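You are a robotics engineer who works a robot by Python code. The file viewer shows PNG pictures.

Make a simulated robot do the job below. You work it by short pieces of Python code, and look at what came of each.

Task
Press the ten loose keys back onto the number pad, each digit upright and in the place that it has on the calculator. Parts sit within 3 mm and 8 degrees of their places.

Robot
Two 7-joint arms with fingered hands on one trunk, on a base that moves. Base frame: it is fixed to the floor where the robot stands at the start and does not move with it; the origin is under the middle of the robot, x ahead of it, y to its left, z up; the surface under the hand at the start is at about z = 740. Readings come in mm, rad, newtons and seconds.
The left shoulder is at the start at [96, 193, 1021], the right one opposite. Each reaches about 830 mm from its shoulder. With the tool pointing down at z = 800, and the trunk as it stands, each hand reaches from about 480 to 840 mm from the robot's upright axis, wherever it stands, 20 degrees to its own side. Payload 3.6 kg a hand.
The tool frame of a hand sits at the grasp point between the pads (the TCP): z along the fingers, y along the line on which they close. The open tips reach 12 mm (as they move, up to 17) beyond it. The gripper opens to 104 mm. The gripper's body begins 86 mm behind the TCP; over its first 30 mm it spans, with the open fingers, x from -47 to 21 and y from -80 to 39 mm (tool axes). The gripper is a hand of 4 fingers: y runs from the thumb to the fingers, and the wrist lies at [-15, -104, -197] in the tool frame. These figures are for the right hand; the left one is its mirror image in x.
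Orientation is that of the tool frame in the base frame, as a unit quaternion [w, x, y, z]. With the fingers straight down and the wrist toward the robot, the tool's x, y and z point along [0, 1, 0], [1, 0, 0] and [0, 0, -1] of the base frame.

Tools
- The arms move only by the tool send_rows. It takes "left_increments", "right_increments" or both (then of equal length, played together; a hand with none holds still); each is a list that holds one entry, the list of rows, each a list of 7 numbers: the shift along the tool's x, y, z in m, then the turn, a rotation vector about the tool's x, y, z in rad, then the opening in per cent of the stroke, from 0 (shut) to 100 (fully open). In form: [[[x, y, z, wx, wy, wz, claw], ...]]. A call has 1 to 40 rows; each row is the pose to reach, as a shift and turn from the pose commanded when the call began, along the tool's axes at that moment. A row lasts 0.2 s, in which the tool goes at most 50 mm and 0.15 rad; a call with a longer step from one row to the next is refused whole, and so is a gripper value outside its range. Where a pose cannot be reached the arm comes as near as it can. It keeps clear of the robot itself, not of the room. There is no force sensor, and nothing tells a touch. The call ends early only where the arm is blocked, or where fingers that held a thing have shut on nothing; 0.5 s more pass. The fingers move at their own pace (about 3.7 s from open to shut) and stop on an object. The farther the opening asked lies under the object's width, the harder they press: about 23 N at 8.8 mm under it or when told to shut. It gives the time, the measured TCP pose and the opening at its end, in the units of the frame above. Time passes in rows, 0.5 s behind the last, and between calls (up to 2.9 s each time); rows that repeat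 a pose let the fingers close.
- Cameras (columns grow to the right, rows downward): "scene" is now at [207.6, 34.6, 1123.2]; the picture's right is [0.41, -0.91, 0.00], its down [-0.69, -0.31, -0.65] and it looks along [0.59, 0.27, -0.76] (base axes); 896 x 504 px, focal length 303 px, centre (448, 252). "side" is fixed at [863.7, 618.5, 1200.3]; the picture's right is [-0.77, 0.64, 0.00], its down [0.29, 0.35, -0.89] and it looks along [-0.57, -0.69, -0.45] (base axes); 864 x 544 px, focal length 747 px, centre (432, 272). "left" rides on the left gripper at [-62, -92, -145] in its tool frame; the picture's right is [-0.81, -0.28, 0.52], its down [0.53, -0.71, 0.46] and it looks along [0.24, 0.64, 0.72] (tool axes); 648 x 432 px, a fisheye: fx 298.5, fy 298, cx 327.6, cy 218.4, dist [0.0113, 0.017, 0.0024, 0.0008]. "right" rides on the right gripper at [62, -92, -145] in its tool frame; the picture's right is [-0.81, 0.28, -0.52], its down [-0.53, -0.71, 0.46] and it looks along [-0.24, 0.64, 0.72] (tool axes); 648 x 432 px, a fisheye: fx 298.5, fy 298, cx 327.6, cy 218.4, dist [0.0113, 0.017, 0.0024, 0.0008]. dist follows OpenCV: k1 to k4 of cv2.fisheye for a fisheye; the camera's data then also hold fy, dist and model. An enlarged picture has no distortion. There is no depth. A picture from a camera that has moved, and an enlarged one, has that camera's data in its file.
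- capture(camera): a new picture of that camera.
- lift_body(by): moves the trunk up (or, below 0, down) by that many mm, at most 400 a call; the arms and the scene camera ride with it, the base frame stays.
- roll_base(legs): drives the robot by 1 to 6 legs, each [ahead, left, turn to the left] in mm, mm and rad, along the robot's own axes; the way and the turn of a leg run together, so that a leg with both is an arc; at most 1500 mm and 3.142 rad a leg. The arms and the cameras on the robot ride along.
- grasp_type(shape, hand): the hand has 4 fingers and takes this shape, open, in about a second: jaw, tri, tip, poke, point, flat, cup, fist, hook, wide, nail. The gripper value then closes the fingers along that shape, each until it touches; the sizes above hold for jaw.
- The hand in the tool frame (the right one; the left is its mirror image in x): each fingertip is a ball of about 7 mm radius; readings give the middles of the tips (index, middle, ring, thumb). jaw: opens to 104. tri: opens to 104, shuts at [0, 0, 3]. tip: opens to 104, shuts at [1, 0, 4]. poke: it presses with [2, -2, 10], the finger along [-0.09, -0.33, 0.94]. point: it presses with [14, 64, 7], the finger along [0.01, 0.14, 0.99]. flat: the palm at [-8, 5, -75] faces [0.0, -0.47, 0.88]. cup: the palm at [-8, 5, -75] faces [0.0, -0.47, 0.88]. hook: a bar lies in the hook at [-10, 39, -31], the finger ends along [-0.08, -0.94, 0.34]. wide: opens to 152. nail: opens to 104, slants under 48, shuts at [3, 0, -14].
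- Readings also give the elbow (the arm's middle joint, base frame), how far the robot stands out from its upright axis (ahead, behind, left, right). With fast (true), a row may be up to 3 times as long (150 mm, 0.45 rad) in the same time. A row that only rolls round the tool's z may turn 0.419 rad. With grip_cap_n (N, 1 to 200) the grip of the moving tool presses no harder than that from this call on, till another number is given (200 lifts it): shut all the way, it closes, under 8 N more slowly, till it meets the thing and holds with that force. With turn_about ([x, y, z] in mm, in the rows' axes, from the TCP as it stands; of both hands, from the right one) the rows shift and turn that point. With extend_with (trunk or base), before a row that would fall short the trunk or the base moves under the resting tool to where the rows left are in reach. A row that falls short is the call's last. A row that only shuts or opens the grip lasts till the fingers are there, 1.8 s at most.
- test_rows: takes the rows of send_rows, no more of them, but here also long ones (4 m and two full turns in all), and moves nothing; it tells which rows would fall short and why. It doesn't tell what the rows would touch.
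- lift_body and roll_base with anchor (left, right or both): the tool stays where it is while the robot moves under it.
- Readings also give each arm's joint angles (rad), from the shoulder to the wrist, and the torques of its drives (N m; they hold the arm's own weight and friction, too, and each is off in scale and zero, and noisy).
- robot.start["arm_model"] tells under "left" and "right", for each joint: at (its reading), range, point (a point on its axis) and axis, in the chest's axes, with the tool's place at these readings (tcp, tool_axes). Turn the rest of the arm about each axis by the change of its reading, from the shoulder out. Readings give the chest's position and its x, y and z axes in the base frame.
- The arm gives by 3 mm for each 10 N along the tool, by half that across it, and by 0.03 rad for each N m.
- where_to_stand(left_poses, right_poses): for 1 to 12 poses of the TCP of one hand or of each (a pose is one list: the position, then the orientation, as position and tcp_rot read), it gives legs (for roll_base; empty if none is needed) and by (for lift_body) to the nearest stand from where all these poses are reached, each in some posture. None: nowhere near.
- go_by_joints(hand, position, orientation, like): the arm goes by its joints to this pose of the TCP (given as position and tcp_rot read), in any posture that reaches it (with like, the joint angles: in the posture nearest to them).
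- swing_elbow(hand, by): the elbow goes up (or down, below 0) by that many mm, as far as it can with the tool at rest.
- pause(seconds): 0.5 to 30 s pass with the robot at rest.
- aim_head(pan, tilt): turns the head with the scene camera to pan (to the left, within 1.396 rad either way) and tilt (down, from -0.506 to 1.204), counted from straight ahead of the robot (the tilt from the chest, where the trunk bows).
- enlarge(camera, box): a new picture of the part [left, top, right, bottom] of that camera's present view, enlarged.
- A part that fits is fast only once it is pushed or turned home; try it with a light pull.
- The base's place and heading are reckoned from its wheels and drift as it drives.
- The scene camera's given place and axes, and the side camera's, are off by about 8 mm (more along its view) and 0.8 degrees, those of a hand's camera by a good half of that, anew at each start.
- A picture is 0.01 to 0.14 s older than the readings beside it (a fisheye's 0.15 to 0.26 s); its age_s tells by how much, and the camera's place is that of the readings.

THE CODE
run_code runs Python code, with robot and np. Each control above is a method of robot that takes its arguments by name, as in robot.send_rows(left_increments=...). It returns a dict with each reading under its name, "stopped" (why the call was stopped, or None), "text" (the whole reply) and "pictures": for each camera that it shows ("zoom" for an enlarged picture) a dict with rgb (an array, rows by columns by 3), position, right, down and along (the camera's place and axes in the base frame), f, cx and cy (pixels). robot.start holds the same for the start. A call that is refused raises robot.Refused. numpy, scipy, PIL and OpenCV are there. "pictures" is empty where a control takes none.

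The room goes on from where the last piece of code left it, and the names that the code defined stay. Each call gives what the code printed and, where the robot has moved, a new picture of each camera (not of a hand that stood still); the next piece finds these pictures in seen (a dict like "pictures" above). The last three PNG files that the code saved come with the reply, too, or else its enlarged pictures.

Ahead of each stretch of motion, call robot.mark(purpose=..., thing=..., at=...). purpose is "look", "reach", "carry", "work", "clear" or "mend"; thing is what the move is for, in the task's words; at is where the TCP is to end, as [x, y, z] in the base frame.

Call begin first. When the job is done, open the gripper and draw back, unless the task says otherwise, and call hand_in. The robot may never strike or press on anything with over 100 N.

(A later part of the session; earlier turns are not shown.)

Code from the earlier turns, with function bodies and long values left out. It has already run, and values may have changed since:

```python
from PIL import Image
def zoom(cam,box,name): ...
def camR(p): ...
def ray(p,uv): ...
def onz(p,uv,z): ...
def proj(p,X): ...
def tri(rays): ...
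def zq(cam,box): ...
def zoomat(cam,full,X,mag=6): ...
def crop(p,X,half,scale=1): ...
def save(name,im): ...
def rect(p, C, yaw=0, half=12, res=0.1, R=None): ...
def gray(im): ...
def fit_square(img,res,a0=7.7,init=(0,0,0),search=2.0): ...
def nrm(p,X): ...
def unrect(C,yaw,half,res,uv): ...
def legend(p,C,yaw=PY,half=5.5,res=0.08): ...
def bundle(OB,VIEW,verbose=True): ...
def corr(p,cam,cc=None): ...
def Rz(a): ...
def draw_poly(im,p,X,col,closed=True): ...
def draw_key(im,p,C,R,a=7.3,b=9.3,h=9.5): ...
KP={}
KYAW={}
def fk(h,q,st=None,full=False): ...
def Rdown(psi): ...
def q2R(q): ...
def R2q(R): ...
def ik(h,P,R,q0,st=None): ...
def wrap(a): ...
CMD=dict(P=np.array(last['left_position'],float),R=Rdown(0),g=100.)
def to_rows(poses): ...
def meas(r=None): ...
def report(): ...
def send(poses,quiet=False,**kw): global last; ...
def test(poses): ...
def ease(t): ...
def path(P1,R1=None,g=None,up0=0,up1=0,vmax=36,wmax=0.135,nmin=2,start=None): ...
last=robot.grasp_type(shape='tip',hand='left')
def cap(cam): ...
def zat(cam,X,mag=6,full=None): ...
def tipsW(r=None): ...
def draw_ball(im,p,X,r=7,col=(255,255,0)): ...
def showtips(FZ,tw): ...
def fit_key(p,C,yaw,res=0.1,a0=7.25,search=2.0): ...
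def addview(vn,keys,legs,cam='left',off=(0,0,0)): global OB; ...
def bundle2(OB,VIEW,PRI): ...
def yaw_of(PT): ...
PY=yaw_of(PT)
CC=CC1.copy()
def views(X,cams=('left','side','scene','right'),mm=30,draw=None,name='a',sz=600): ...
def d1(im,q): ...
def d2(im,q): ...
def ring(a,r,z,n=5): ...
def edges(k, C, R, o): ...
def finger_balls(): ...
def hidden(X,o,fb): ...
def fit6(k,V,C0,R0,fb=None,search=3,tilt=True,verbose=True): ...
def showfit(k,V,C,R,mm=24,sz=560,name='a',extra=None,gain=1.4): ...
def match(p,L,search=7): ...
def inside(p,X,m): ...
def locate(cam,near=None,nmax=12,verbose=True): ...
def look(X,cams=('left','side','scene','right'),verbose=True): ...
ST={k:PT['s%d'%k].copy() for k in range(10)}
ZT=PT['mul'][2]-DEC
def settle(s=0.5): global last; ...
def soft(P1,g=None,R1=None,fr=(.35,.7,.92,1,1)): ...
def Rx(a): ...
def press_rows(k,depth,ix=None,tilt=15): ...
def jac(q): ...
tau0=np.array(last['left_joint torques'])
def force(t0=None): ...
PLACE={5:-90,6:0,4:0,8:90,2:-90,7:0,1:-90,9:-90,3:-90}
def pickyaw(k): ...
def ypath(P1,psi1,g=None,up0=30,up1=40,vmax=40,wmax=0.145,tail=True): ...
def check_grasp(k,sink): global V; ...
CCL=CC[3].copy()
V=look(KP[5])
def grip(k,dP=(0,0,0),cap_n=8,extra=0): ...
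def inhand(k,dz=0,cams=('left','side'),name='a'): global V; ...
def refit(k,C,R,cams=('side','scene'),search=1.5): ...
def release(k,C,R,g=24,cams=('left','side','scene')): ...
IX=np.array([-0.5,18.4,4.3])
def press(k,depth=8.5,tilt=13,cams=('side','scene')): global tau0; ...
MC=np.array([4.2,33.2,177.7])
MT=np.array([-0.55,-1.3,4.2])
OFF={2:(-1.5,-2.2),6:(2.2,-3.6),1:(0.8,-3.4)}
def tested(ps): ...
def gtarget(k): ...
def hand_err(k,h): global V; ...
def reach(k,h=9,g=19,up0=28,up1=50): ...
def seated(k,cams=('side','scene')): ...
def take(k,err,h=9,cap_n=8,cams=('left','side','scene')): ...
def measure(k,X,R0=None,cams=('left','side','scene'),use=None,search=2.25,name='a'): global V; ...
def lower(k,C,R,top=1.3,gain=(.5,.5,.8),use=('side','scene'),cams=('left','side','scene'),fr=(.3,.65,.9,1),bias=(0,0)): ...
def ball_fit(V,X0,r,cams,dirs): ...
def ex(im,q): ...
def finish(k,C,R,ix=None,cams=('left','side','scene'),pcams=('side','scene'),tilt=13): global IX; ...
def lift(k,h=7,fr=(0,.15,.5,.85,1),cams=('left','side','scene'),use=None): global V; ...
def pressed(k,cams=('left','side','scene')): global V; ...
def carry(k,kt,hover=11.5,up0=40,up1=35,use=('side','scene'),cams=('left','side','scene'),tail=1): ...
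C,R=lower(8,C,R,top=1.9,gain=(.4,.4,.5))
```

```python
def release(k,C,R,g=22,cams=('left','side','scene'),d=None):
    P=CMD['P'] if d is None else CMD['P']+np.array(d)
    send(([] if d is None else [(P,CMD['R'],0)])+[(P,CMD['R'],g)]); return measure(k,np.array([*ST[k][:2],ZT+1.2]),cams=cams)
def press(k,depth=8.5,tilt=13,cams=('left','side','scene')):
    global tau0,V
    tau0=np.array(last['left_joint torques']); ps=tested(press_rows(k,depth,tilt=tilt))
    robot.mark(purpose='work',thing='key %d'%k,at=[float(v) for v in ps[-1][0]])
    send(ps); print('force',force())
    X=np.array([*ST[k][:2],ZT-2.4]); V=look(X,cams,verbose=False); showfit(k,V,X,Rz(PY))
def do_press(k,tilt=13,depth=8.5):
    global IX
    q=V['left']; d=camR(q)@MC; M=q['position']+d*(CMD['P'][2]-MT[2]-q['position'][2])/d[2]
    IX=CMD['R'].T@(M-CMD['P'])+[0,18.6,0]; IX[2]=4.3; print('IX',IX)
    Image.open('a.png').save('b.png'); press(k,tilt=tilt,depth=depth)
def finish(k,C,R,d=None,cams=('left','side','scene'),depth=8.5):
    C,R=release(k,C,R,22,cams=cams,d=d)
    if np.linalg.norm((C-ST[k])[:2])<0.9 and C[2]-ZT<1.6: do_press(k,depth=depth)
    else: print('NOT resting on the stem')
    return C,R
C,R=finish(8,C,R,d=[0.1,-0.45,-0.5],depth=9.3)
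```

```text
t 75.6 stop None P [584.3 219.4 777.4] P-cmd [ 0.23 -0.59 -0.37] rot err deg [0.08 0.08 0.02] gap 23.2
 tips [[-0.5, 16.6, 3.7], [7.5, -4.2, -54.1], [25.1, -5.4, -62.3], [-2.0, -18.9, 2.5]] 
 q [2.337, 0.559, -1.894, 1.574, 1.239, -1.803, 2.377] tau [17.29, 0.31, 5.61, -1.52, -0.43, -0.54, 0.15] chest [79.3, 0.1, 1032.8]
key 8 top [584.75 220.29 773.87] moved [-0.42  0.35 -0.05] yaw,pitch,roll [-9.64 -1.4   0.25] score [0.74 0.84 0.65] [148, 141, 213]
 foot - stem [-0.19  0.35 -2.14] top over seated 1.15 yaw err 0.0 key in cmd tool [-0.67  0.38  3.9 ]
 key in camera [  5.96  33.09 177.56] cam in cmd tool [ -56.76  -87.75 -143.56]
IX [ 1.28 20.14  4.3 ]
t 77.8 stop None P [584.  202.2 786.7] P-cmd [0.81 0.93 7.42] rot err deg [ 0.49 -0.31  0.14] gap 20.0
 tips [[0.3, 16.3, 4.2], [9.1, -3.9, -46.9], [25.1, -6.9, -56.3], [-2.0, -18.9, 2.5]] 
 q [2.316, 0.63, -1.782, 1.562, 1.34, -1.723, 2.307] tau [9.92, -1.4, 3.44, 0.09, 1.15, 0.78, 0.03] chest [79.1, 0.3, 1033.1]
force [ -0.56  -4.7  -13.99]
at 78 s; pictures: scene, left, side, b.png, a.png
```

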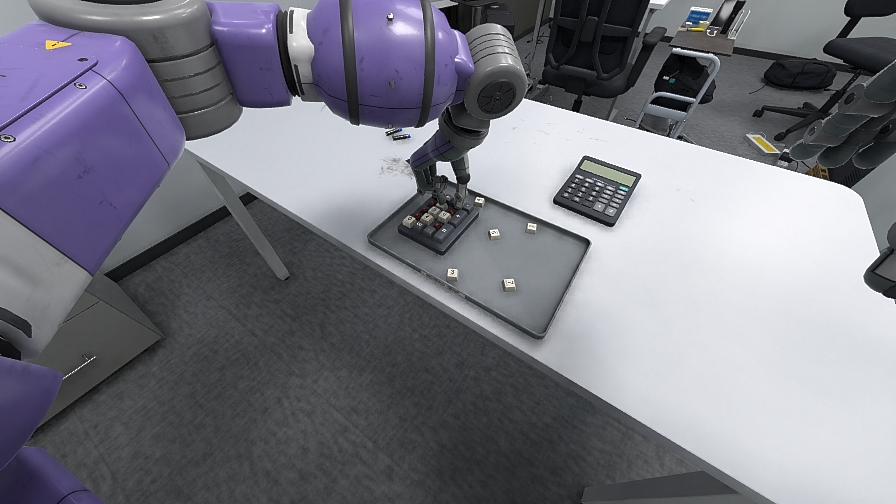

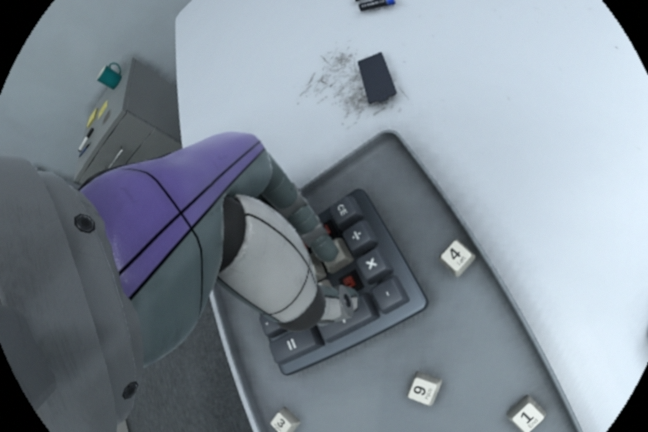

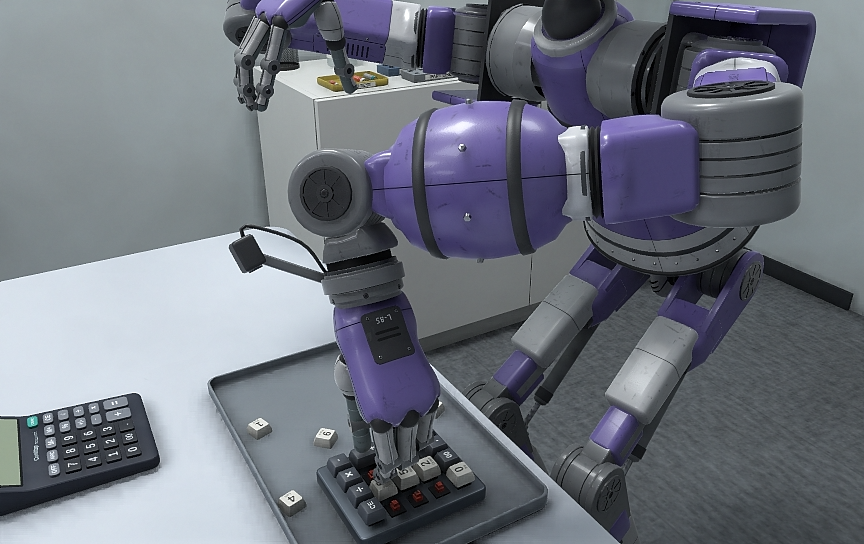

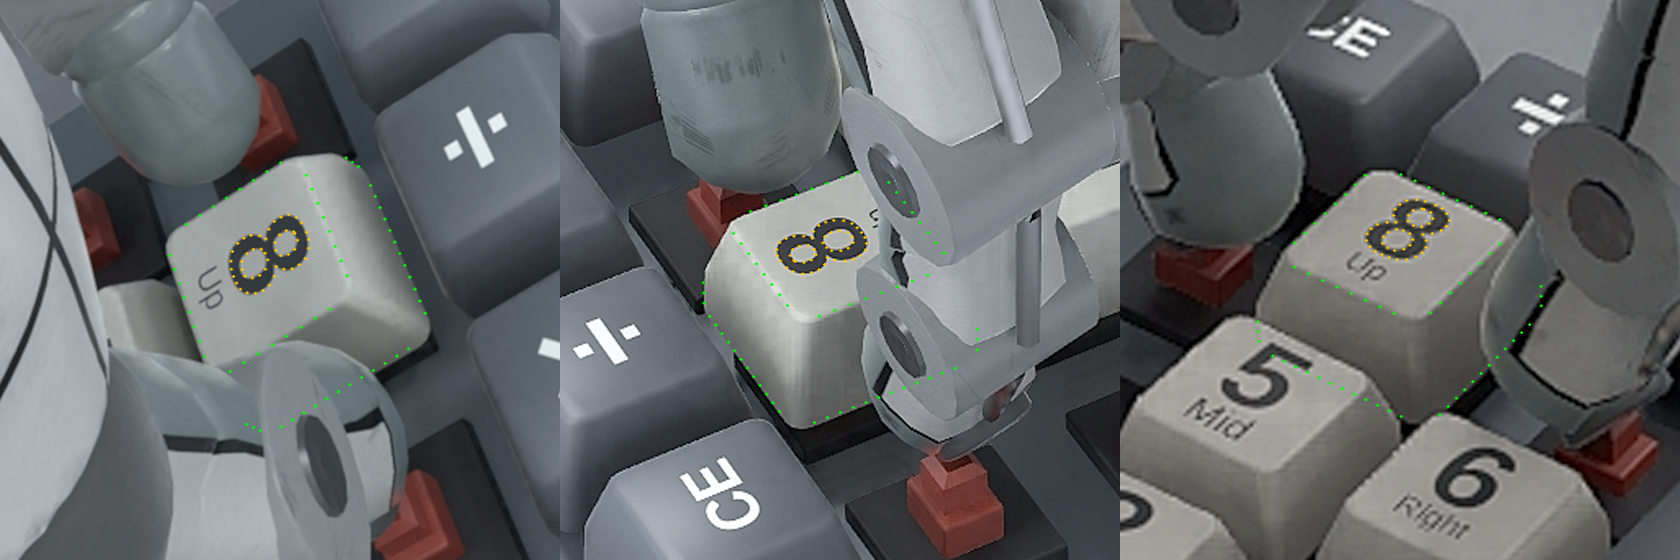

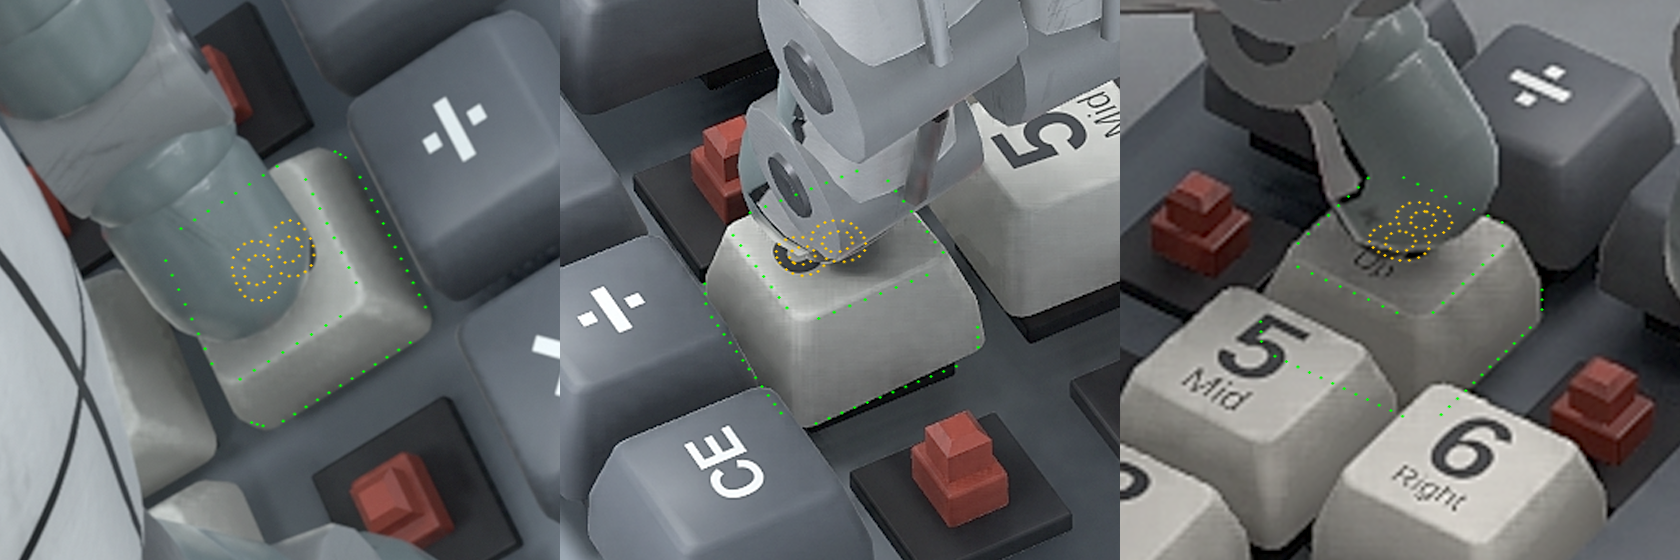

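```python
OFF[4]=(0.6,0.5)
err=reach(4,g=19,h=10,up0=12,up1=50)
```

```text
rows 10 yaw 95.92884102714292
t 79.9 stop None P [645.6 171.1 767.4] P-cmd [1.96 0.72 0.25] rot err deg [-0.01  0.11 -0.2 ] gap 21.2
 tips [[0.0, 16.7, 4.1], [9.1, -3.9, -46.9], [25.1, -6.9, -56.3], [0.1, -18.1, 3.0]] 
 q [2.232, 0.204, -1.845, 0.939, 1.306, -1.838, 2.37] tau [19.93, 0.78, 4.04, -1.6, -0.6, -0.4, 0.23] chest [80.2, 0.9, 1032.1]
  left [4, 9, 3] err mm med/max 0.07 0.11 [-0.84 -0.73  0.96] [ 0.09 -0.06 -0.06]
hand off by [-1.84  2.36  0.  ] tool [1.59 2.54 0.  ] by depth [-1.12  1.46  1.6 ] fk-cmd [ 0.96  0.42 -0.57]
at 80 s; pictures: scene, left, side, a.png
```

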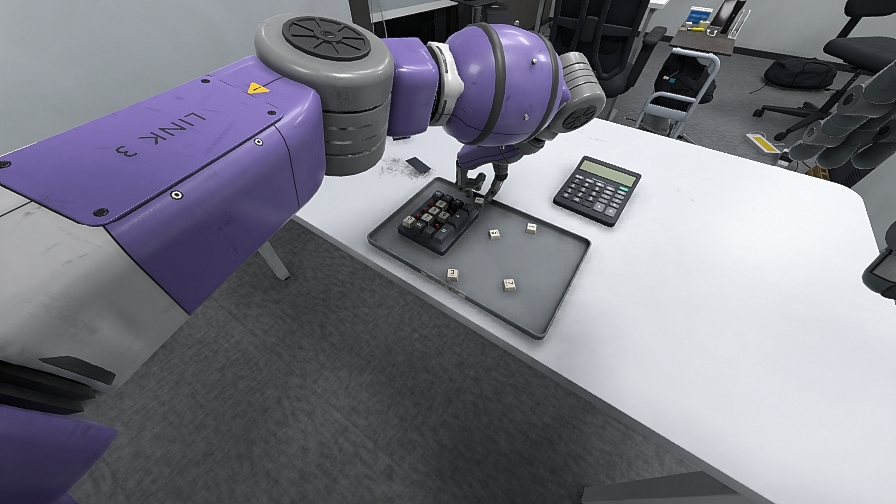

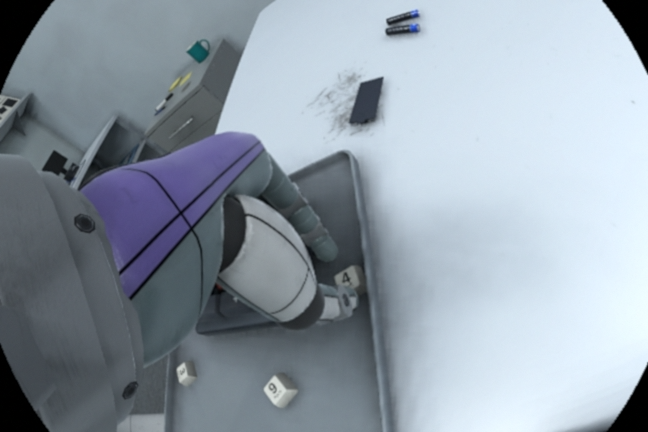

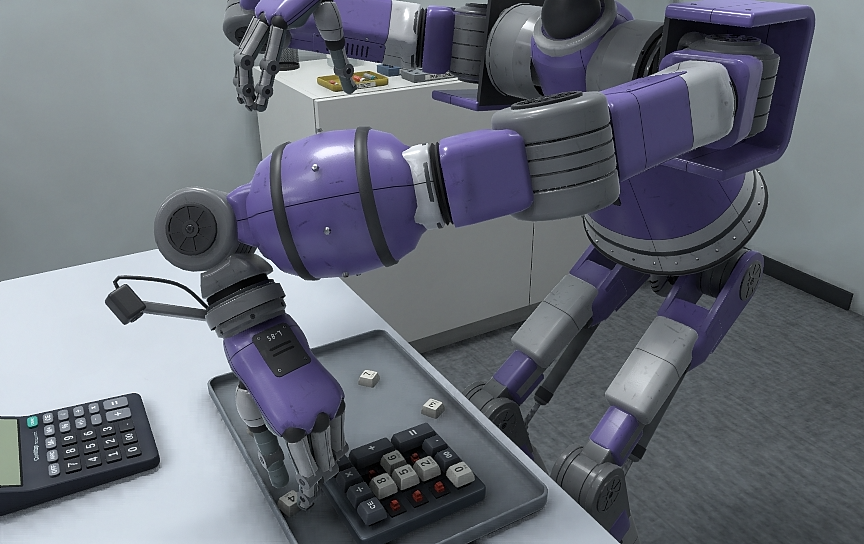

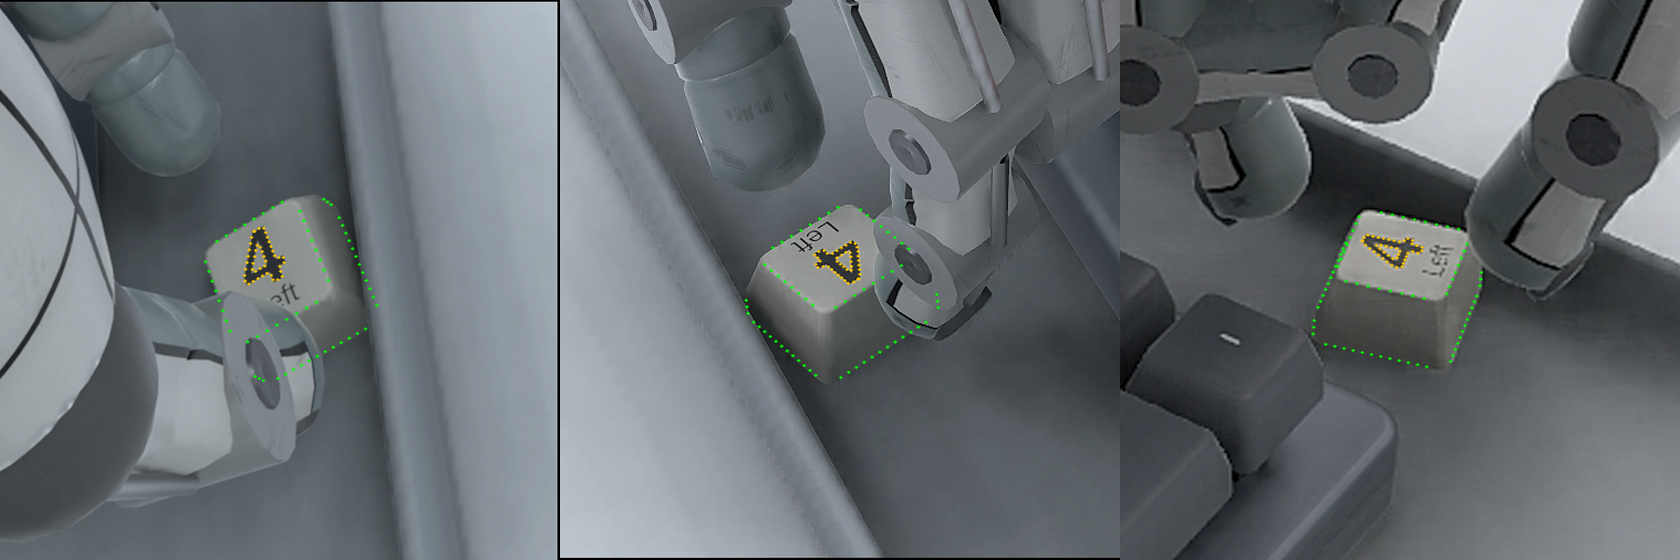

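```python
def show_hand(k,errs,h,s=(17.3,-17.9)):
    global V
    V=look(KP[k],('left','side','scene'),verbose=False)
    def ex(im,q):
        for e,col in zip(errs,((255,255,0),(255,0,255))):
            M=gtarget(k)+[0,0,h]+np.array(e)
            for y,r in zip(s,(6.4,7.1)): draw_ball(im,q,M+CMD['R']@[0,y,0.6],r,col)
    showfit(k,V,KP[k],Rz(KYAW[k]),mm=36,sz=660,extra=ex)
show_hand(4,[err,[-1.12,1.46,1.6]],10)
```

```text
at 80 s; pictures: a.png
```

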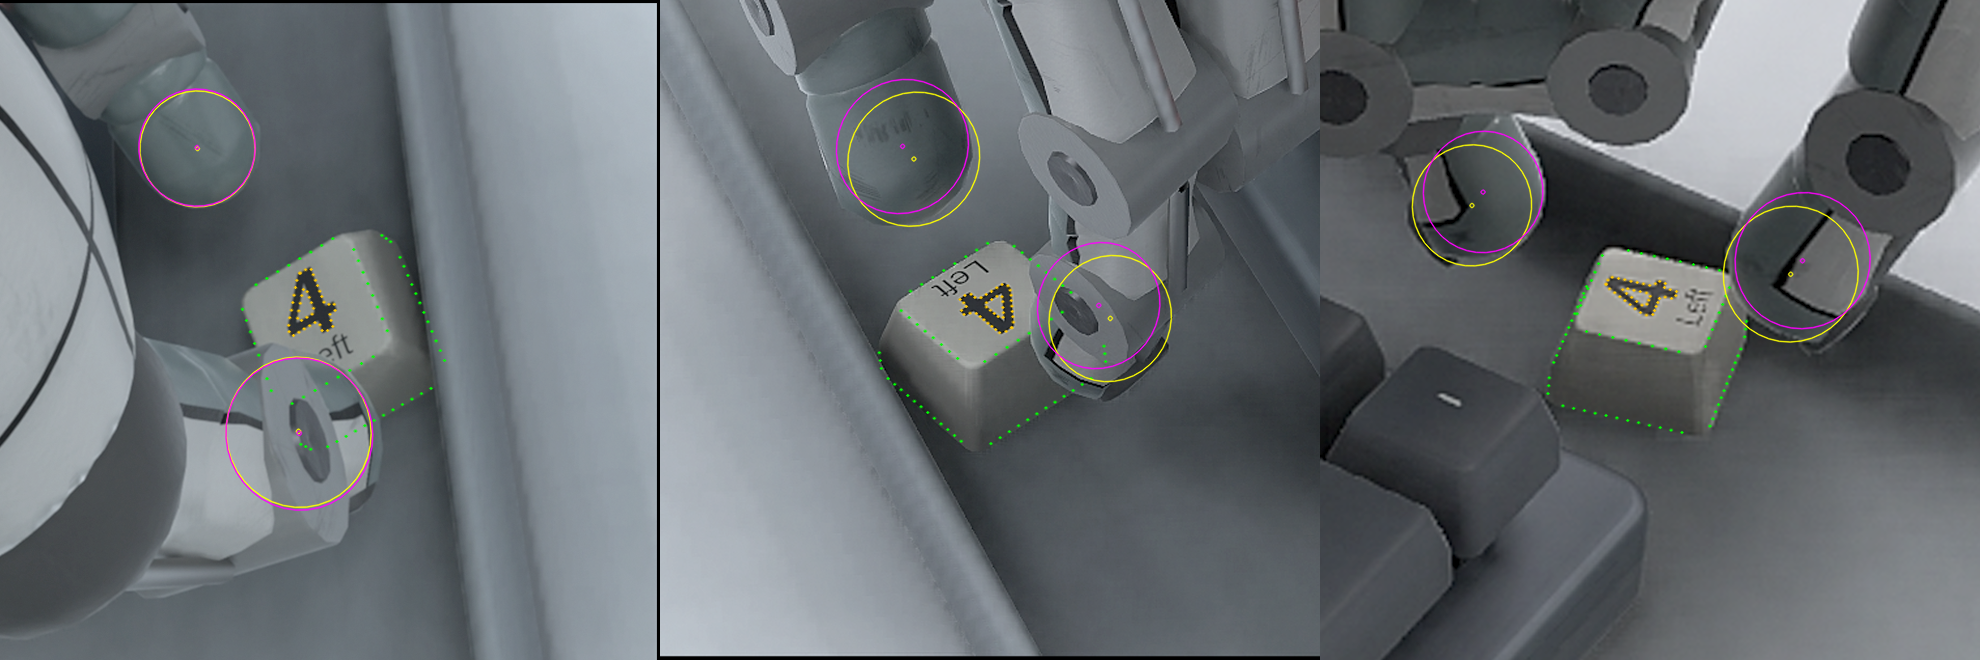

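```python
C,R=take(4,np.array([-0.8,2.0,0]),h=10.6)
```

```text
t 82.1 stop None P [643.9 167.9 757.3] P-cmd [-0.54 -0.48  0.75] rot err deg [ 0.11  0.01 -0.2 ] gap 13.5
 tips [[-1.3, 12.3, 2.5], [9.9, -2.5, -52.0], [25.2, -6.9, -61.1], [0.3, -13.6, 2.8]] 
 q [2.213, 0.194, -1.847, 0.923, 1.297, -1.826, 2.374] tau [19.96, 0.26, 4.23, -2.0, -0.49, -0.48, 0.19] chest [80.2, 0.9, 1032.1]
key 4 top [645.51 169.09 753.04] moved [0.54 0.38 0.09] yaw,pitch,roll [94.18  1.15  0.71] score [0.56 0.42 0.48] [131, 87, 151]
 key in camera [  5.54  32.89 178.64] cam in cmd tool [ -57.05  -88.47 -144.69] key in cmd tool [-1.14  0.59  3.51]
at 82 s; pictures: scene, left, side, a.png
```

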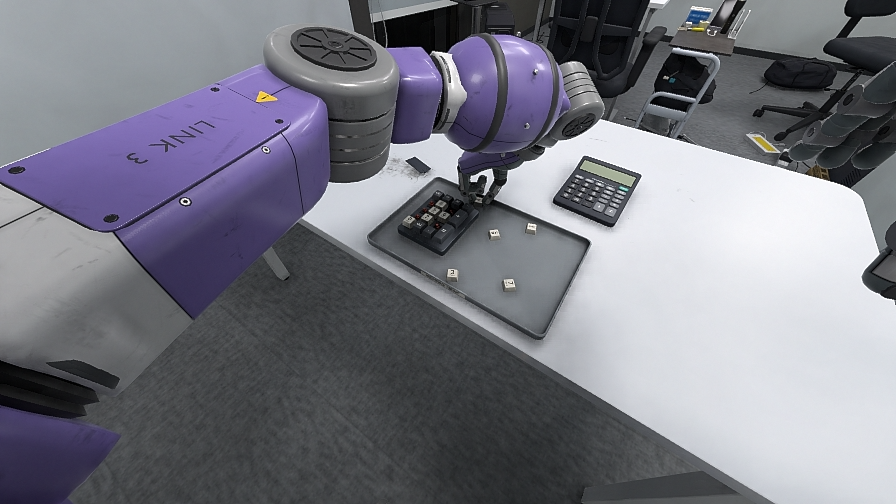

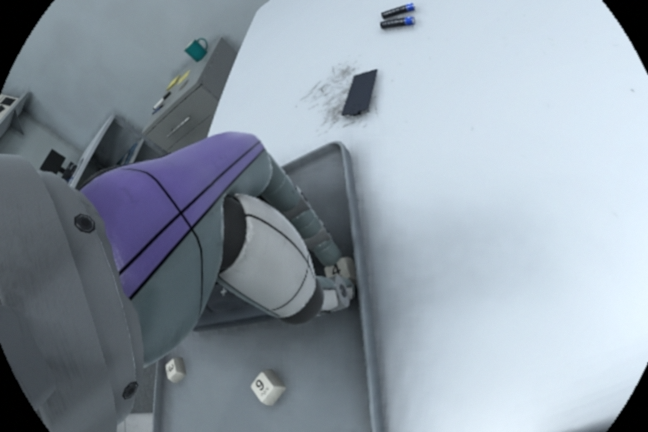

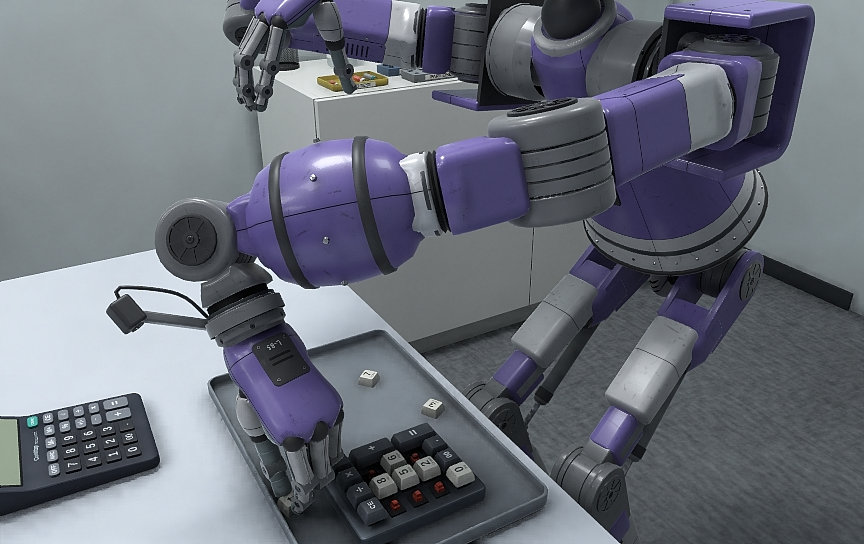

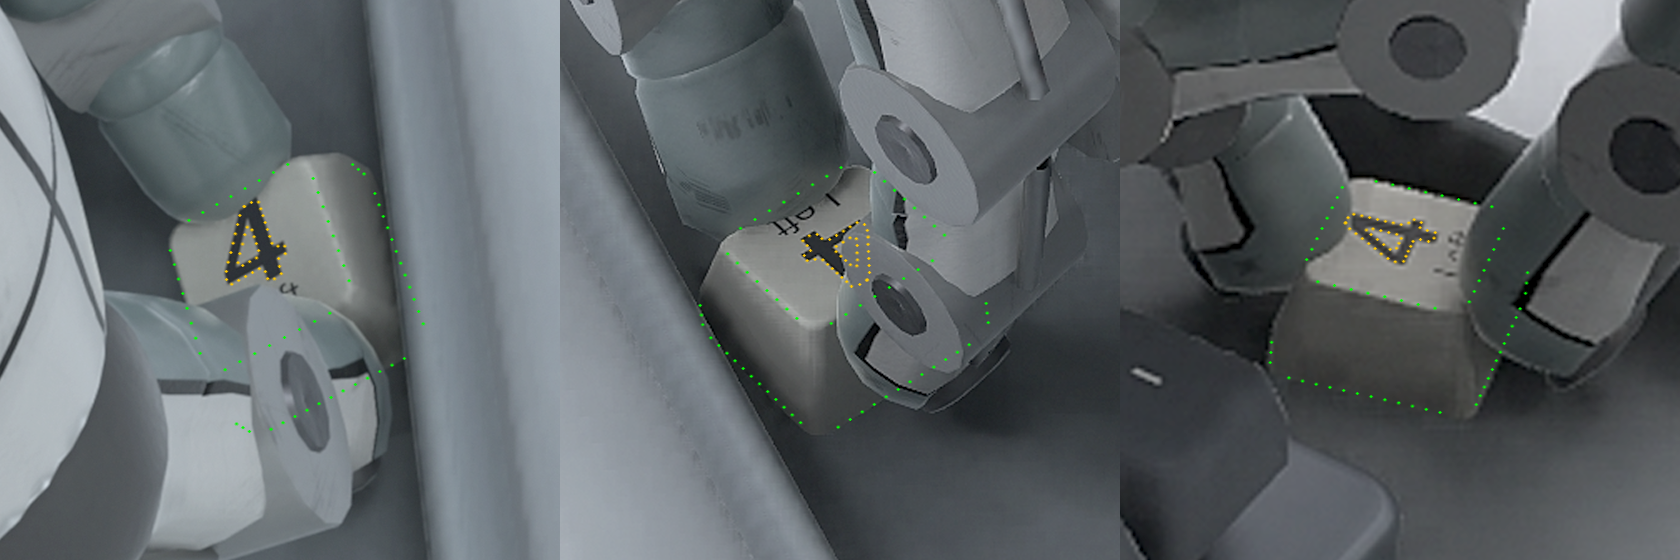

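```python
C,R=carry(4,np.array([-0.8,-1.5,4.5]),up0=50,up1=30)
```

```text
rows 23 kt [-0.8 -1.5  4.5]
t 86.9 stop None P [568.  244.9 788. ] P-cmd [-1.56  0.09 -0.72] rot err deg [-0.32  0.03  0.15] gap 13.3
 tips [[-1.4, 12.8, 3.8], [8.3, -2.1, -57.9], [25.0, -4.1, -66.2], [-1.2, -12.2, 2.0]] 
 q [2.471, 1.115, -2.005, 1.957, 1.105, -0.864, 0.883] tau [13.14, -1.0, 6.92, -1.02, -0.34, 0.39, 0.17] chest [80.2, 0.9, 1032.3]
fk-cmd [-0.21  0.6  -1.  ]
key 4 top [569.34 244.49 783.86] moved [ 1.4   0.22 -0.36] yaw,pitch,roll [-7.92  1.35 -0.61] score [0.34 0.66] [148, 97]
 foot - stem [1.17 0.15 7.85] top over seated 11.14 yaw err 1.7 key in cmd tool [-0.35 -0.16  4.86]
 key in camera [  5.33  32.65 178.84] cam in cmd tool [ -56.93  -88.89 -143.48]
at 87 s; pictures: scene, left, side, a.png
```

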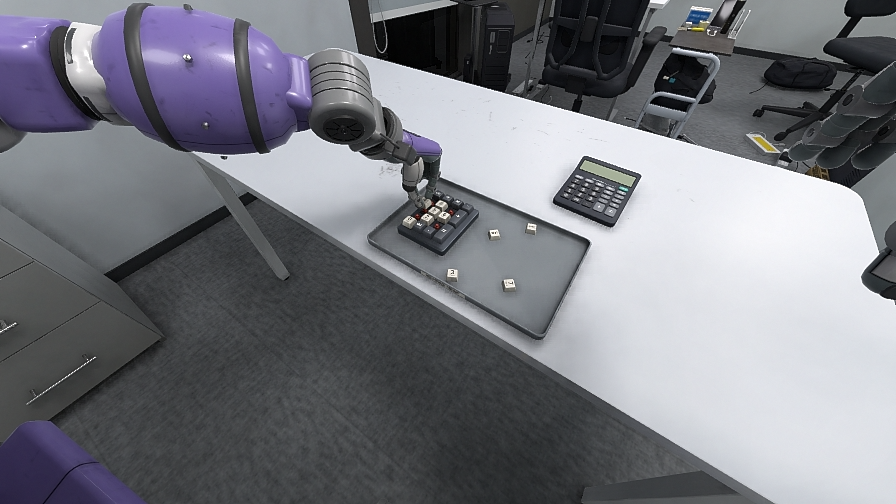

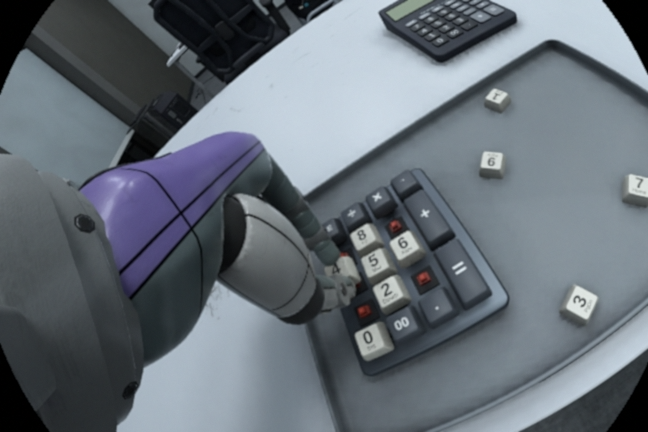

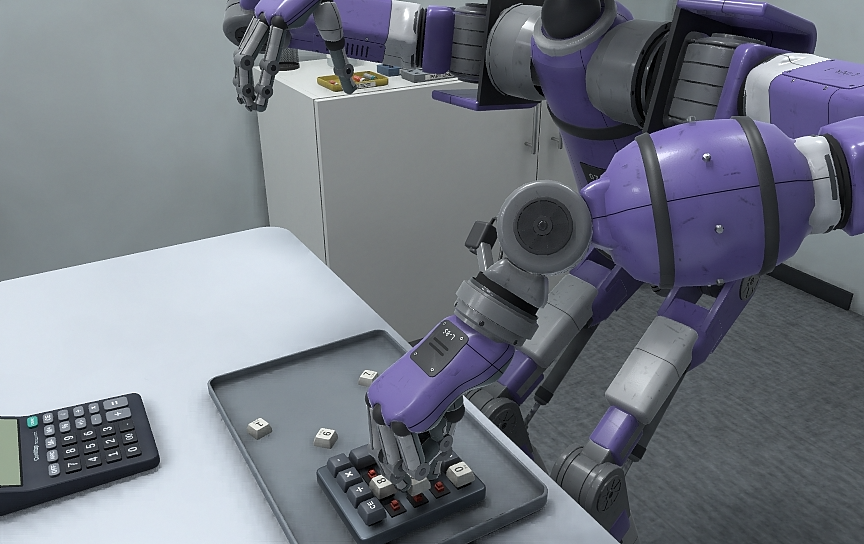

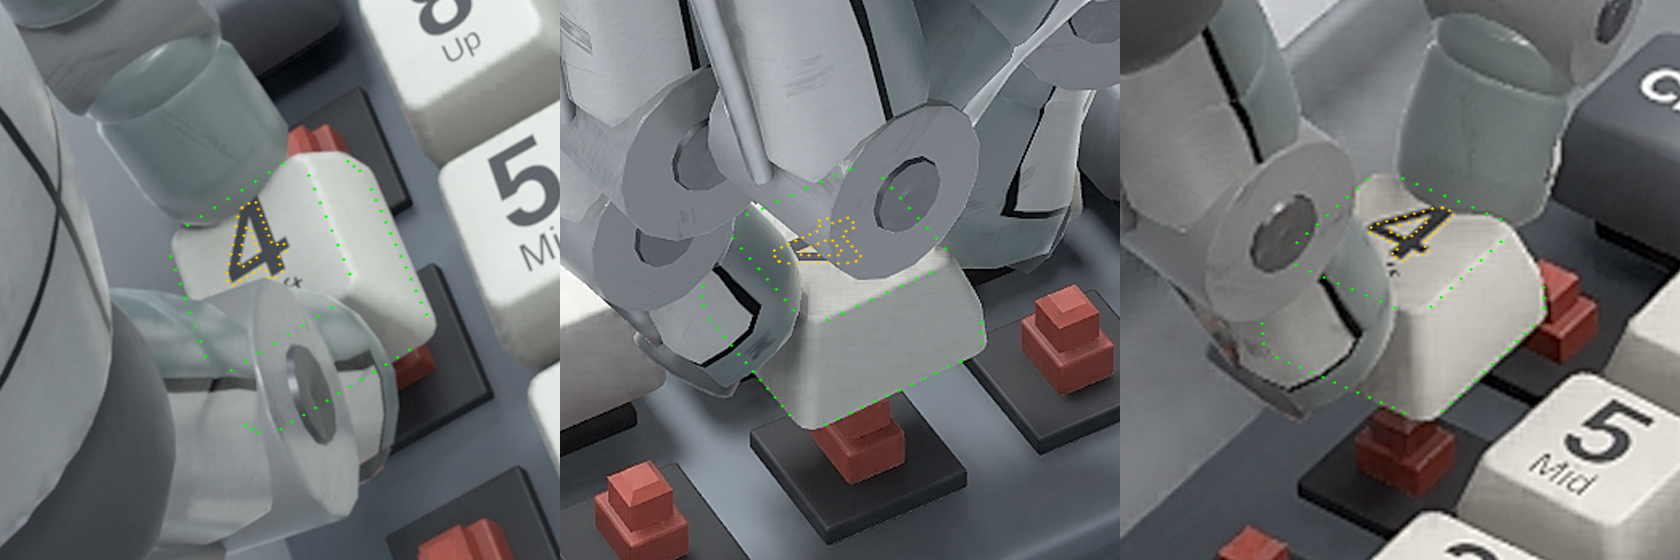

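```python
BIAS=(-0.15,0.12); print(last['left_elbow'],last['stands out'])
C,R=lower(4,C,R,top=1.7,gain=(.3,.3,.3),bias=BIAS)
```

```text
[253.9, 463.0, 1051.9] [615.0, 292.0, 534.0, 457.0]
t 87.9 stop None P [568.3 243.9 780.4] P-cmd [ 0.2  -0.84  1.11] rot err deg [-0.07  0.02  0.35] gap 13.3
 tips [[-1.4, 12.8, 3.8], [8.3, -2.1, -57.9], [25.0, -4.1, -66.2], [-1.2, -12.2, 2.0]] 
 q [2.447, 1.117, -2.007, 1.96, 1.07, -0.845, 0.895] tau [12.79, -1.34, 6.8, -1.23, -0.46, 0.45, 0.22] chest [80.2, 0.9, 1032.3]
key 4 top [568.32 244.45 774.98] moved [0.34 0.   0.56] yaw,pitch,roll [-8.08 -0.19 -0.  ] score [0.41 0.68] [164, 92]
 foot - stem [ 0.41  0.17 -1.03] top over seated 2.26 yaw err 1.6 key in cmd tool [-0.26  0.24  4.31]
 key in camera [  6.06  32.88 179.24] cam in cmd tool [ -56.82  -88.37 -144.68]
at 88 s; pictures: scene, left, side, a.png
```

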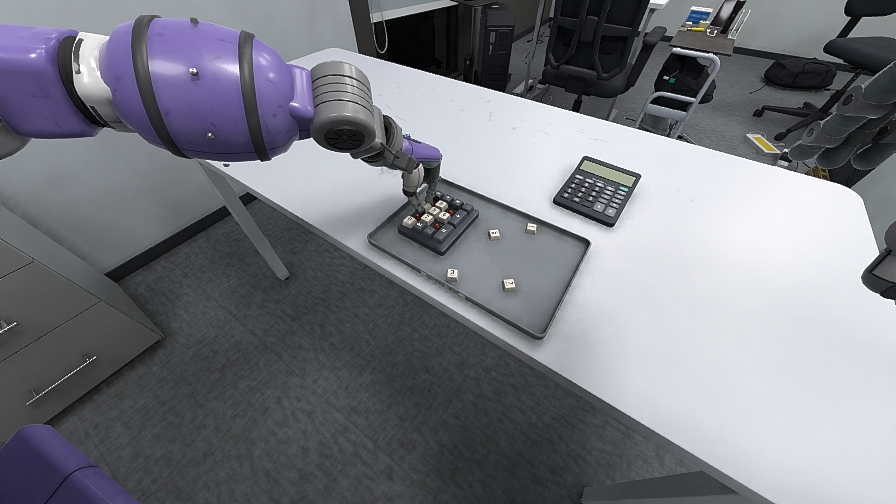

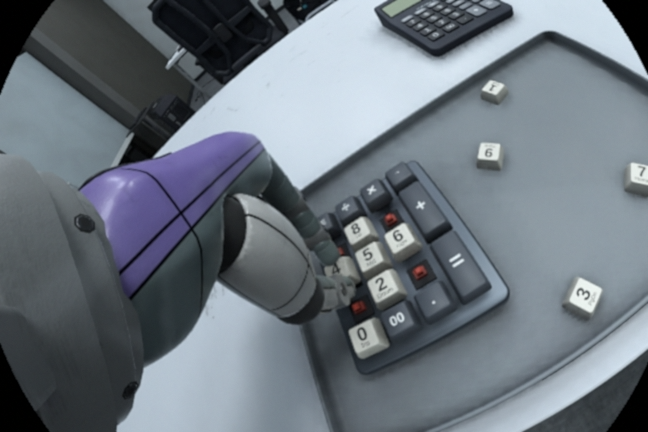

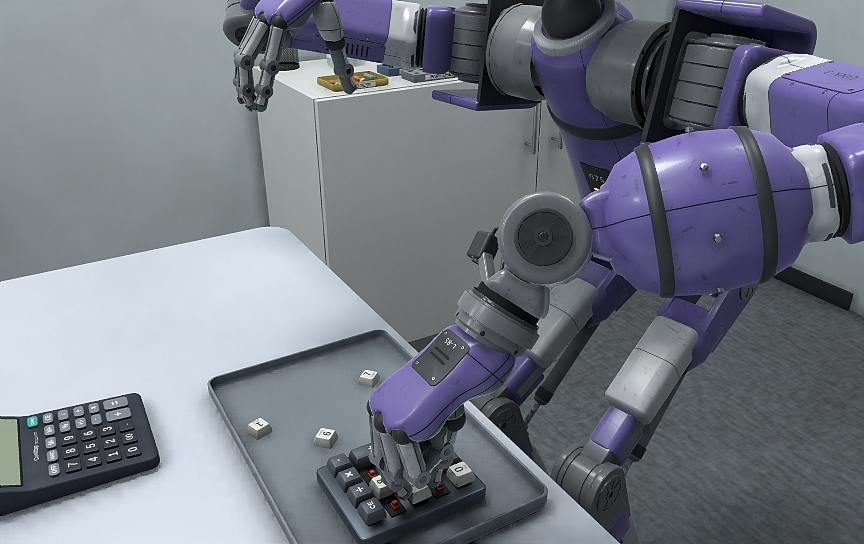

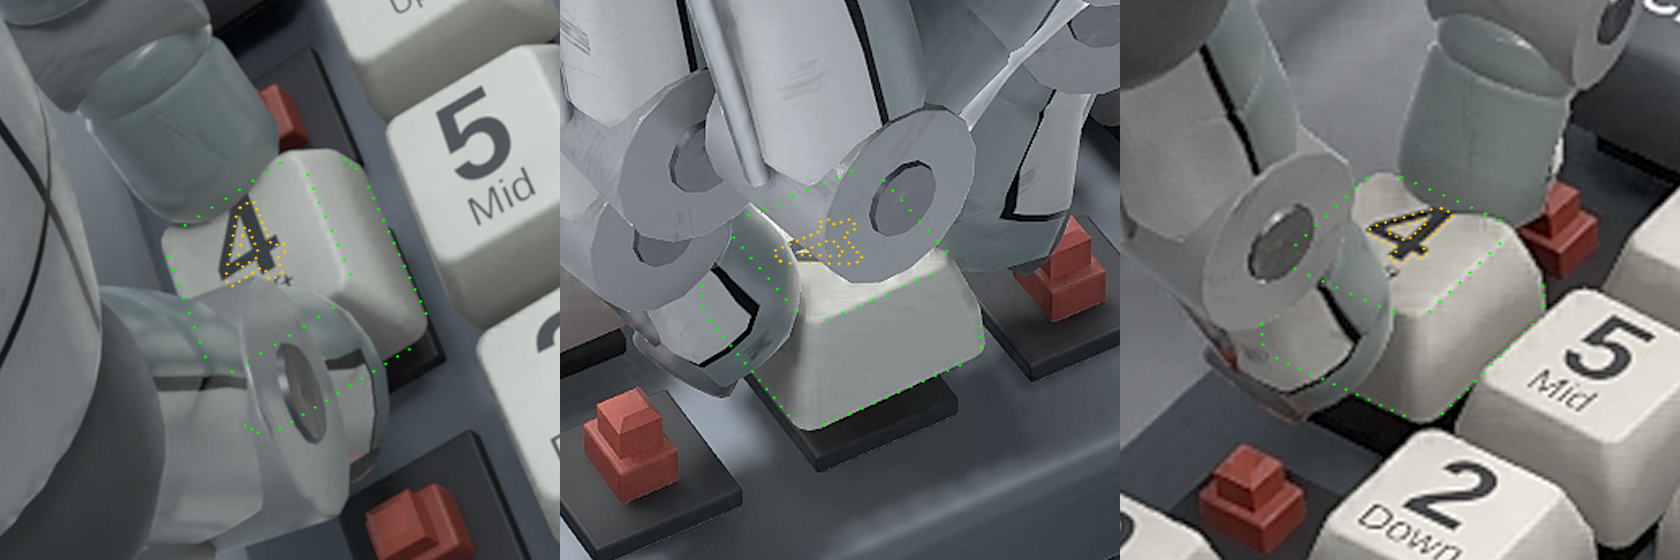

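```python
C,R=finish(4,C,R,depth=8.5)
```

```text
t 89.4 stop None P [568.5 243.9 780.5] P-cmd [ 0.4  -0.84  1.21] rot err deg [-0.07  0.02  0.35] gap 22.7
 tips [[0.5, 18.2, 4.0], [7.8, -3.7, -51.2], [24.9, -7.1, -56.7], [-0.4, -19.4, 3.0]] 
 q [2.449, 1.117, -2.007, 1.96, 1.07, -0.845, 0.895] tau [12.93, -1.31, 6.75, -0.94, -0.39, 0.37, 0.17] chest [80.2, 0.9, 1032.3]
key 4 top [567.75 244.41 773.78] moved [-0.2   0.14 -0.14] yaw,pitch,roll [-12.09  -0.38  -0.09] score [0.67 0.42 0.64] [149, 201, 170]
 foot - stem [-0.14  0.11 -2.24] top over seated 1.06 yaw err -2.4 key in cmd tool [-0.41 -0.33  5.5 ]
 key in camera [  6.71  33.51 179.17] cam in cmd tool [ -56.68  -88.12 -144.15]
IX [ 1.58 18.98  4.3 ]
t 91.5 stop None P [553.2 244.3 785.7] P-cmd [ 2.85 -1.5   5.85] rot err deg [-0.22 -0.66  0.12] gap 24.1
 tips [[-0.3, 15.9, 2.5], [8.8, -4.1, -46.5], [25.0, -6.9, -54.7], [-0.4, -19.4, 3.0]] 
 q [2.517, 1.03, -2.028, 1.857, 1.374, -0.993, 0.723] tau [9.01, -1.13, 2.93, -0.14, 0.21, -0.49, 0.14] chest [79.8, 0.7, 1031.7]
force [-2.47  0.38 -7.89]
at 92 s; pictures: scene, left, side, b.png, a.png
```

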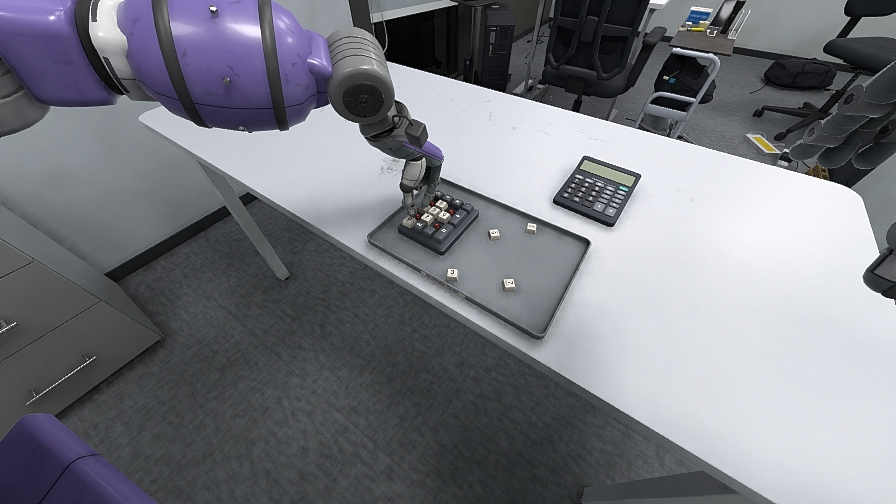

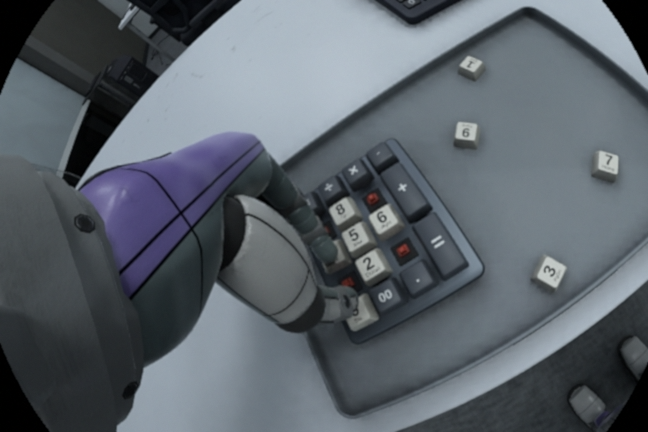

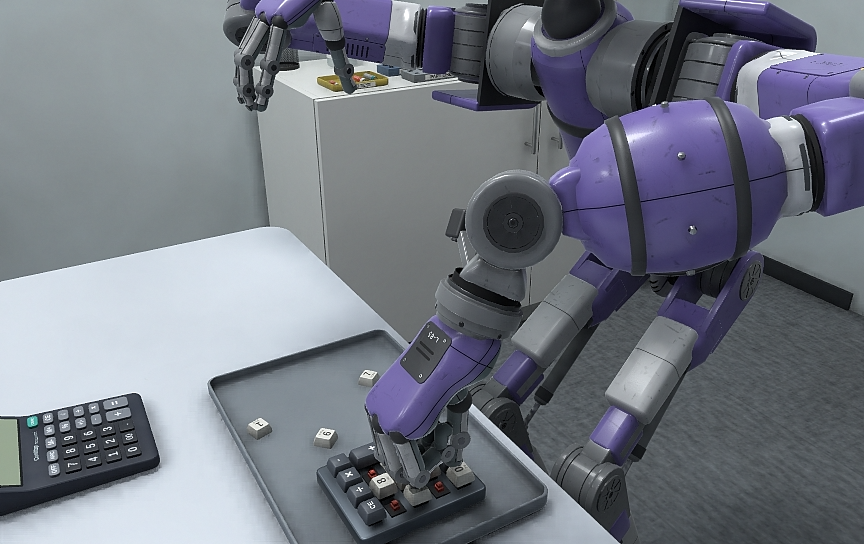

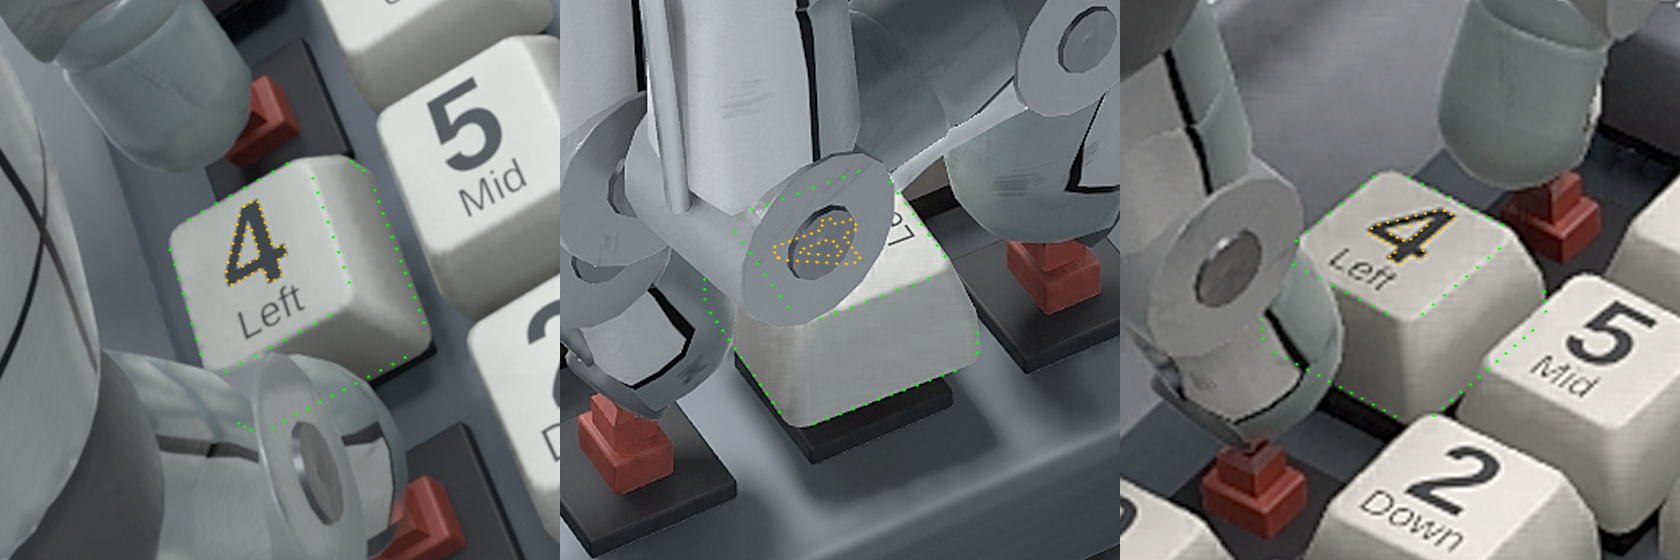

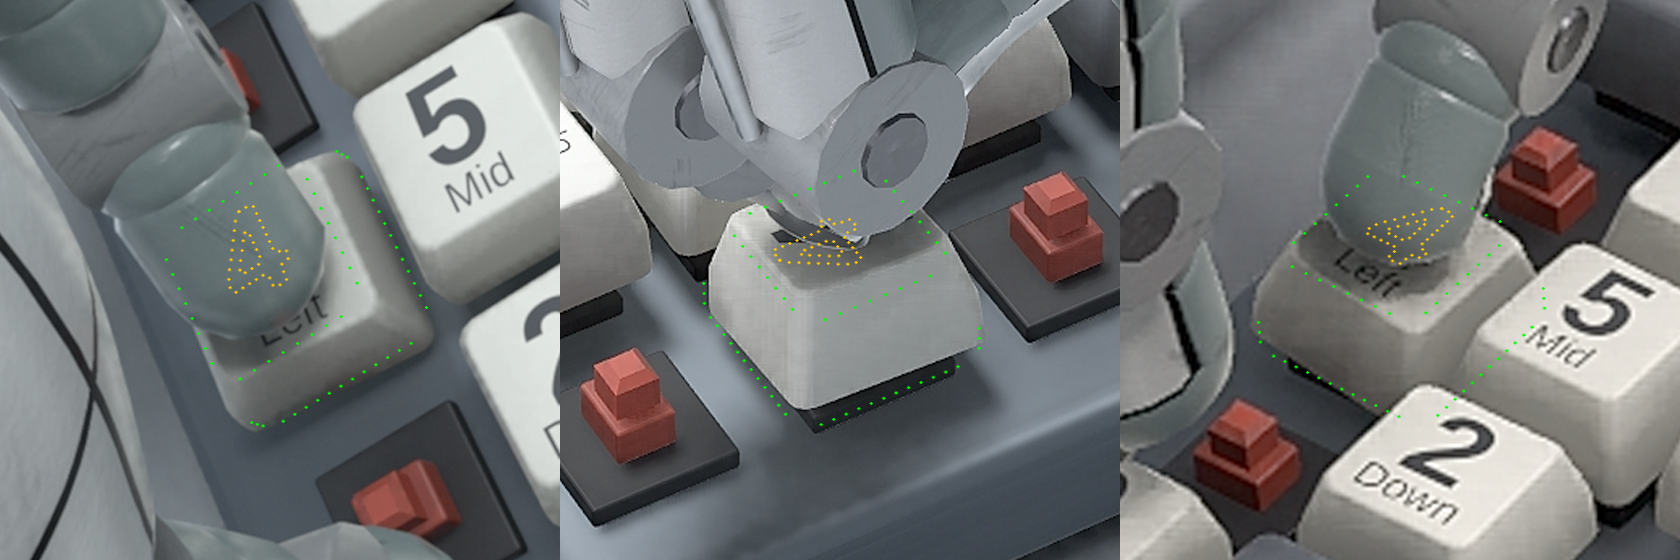

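```python
def firmer(k,dz=3.0):
    global V
    y=CMD['R'][:,1]*[1,1,0]
    send(soft(CMD['P']+[0,0,-dz]+0.4*dz*y,fr=(.5,1,1))); print('force',force())
    X=np.array([*(ST[k][:2]+BIAS),ZT-2.4]); V=look(X,('left','side','scene'),verbose=False); showfit(k,V,X,Rz(PY))
firmer(4)
```

```text
t 92.8 stop None P [553.4 244.  785.4] P-cmd [ 1.89 -1.59  8.55] rot err deg [-0.24 -0.83  0.05] gap 21.5
 tips [[-0.3, 14.7, 3.8], [8.8, -4.1, -46.5], [25.0, -6.9, -54.7], [-0.4, -19.4, 3.0]] 
 q [2.513, 1.028, -2.026, 1.854, 1.372, -0.99, 0.723] tau [6.4, -1.27, 1.48, -0.34, 0.2, -0.45, 0.12] chest [78.1, -0.2, 1033.2]
force [ -0.08  -0.27 -14.31]
at 93 s; pictures: scene, side, a.png
```

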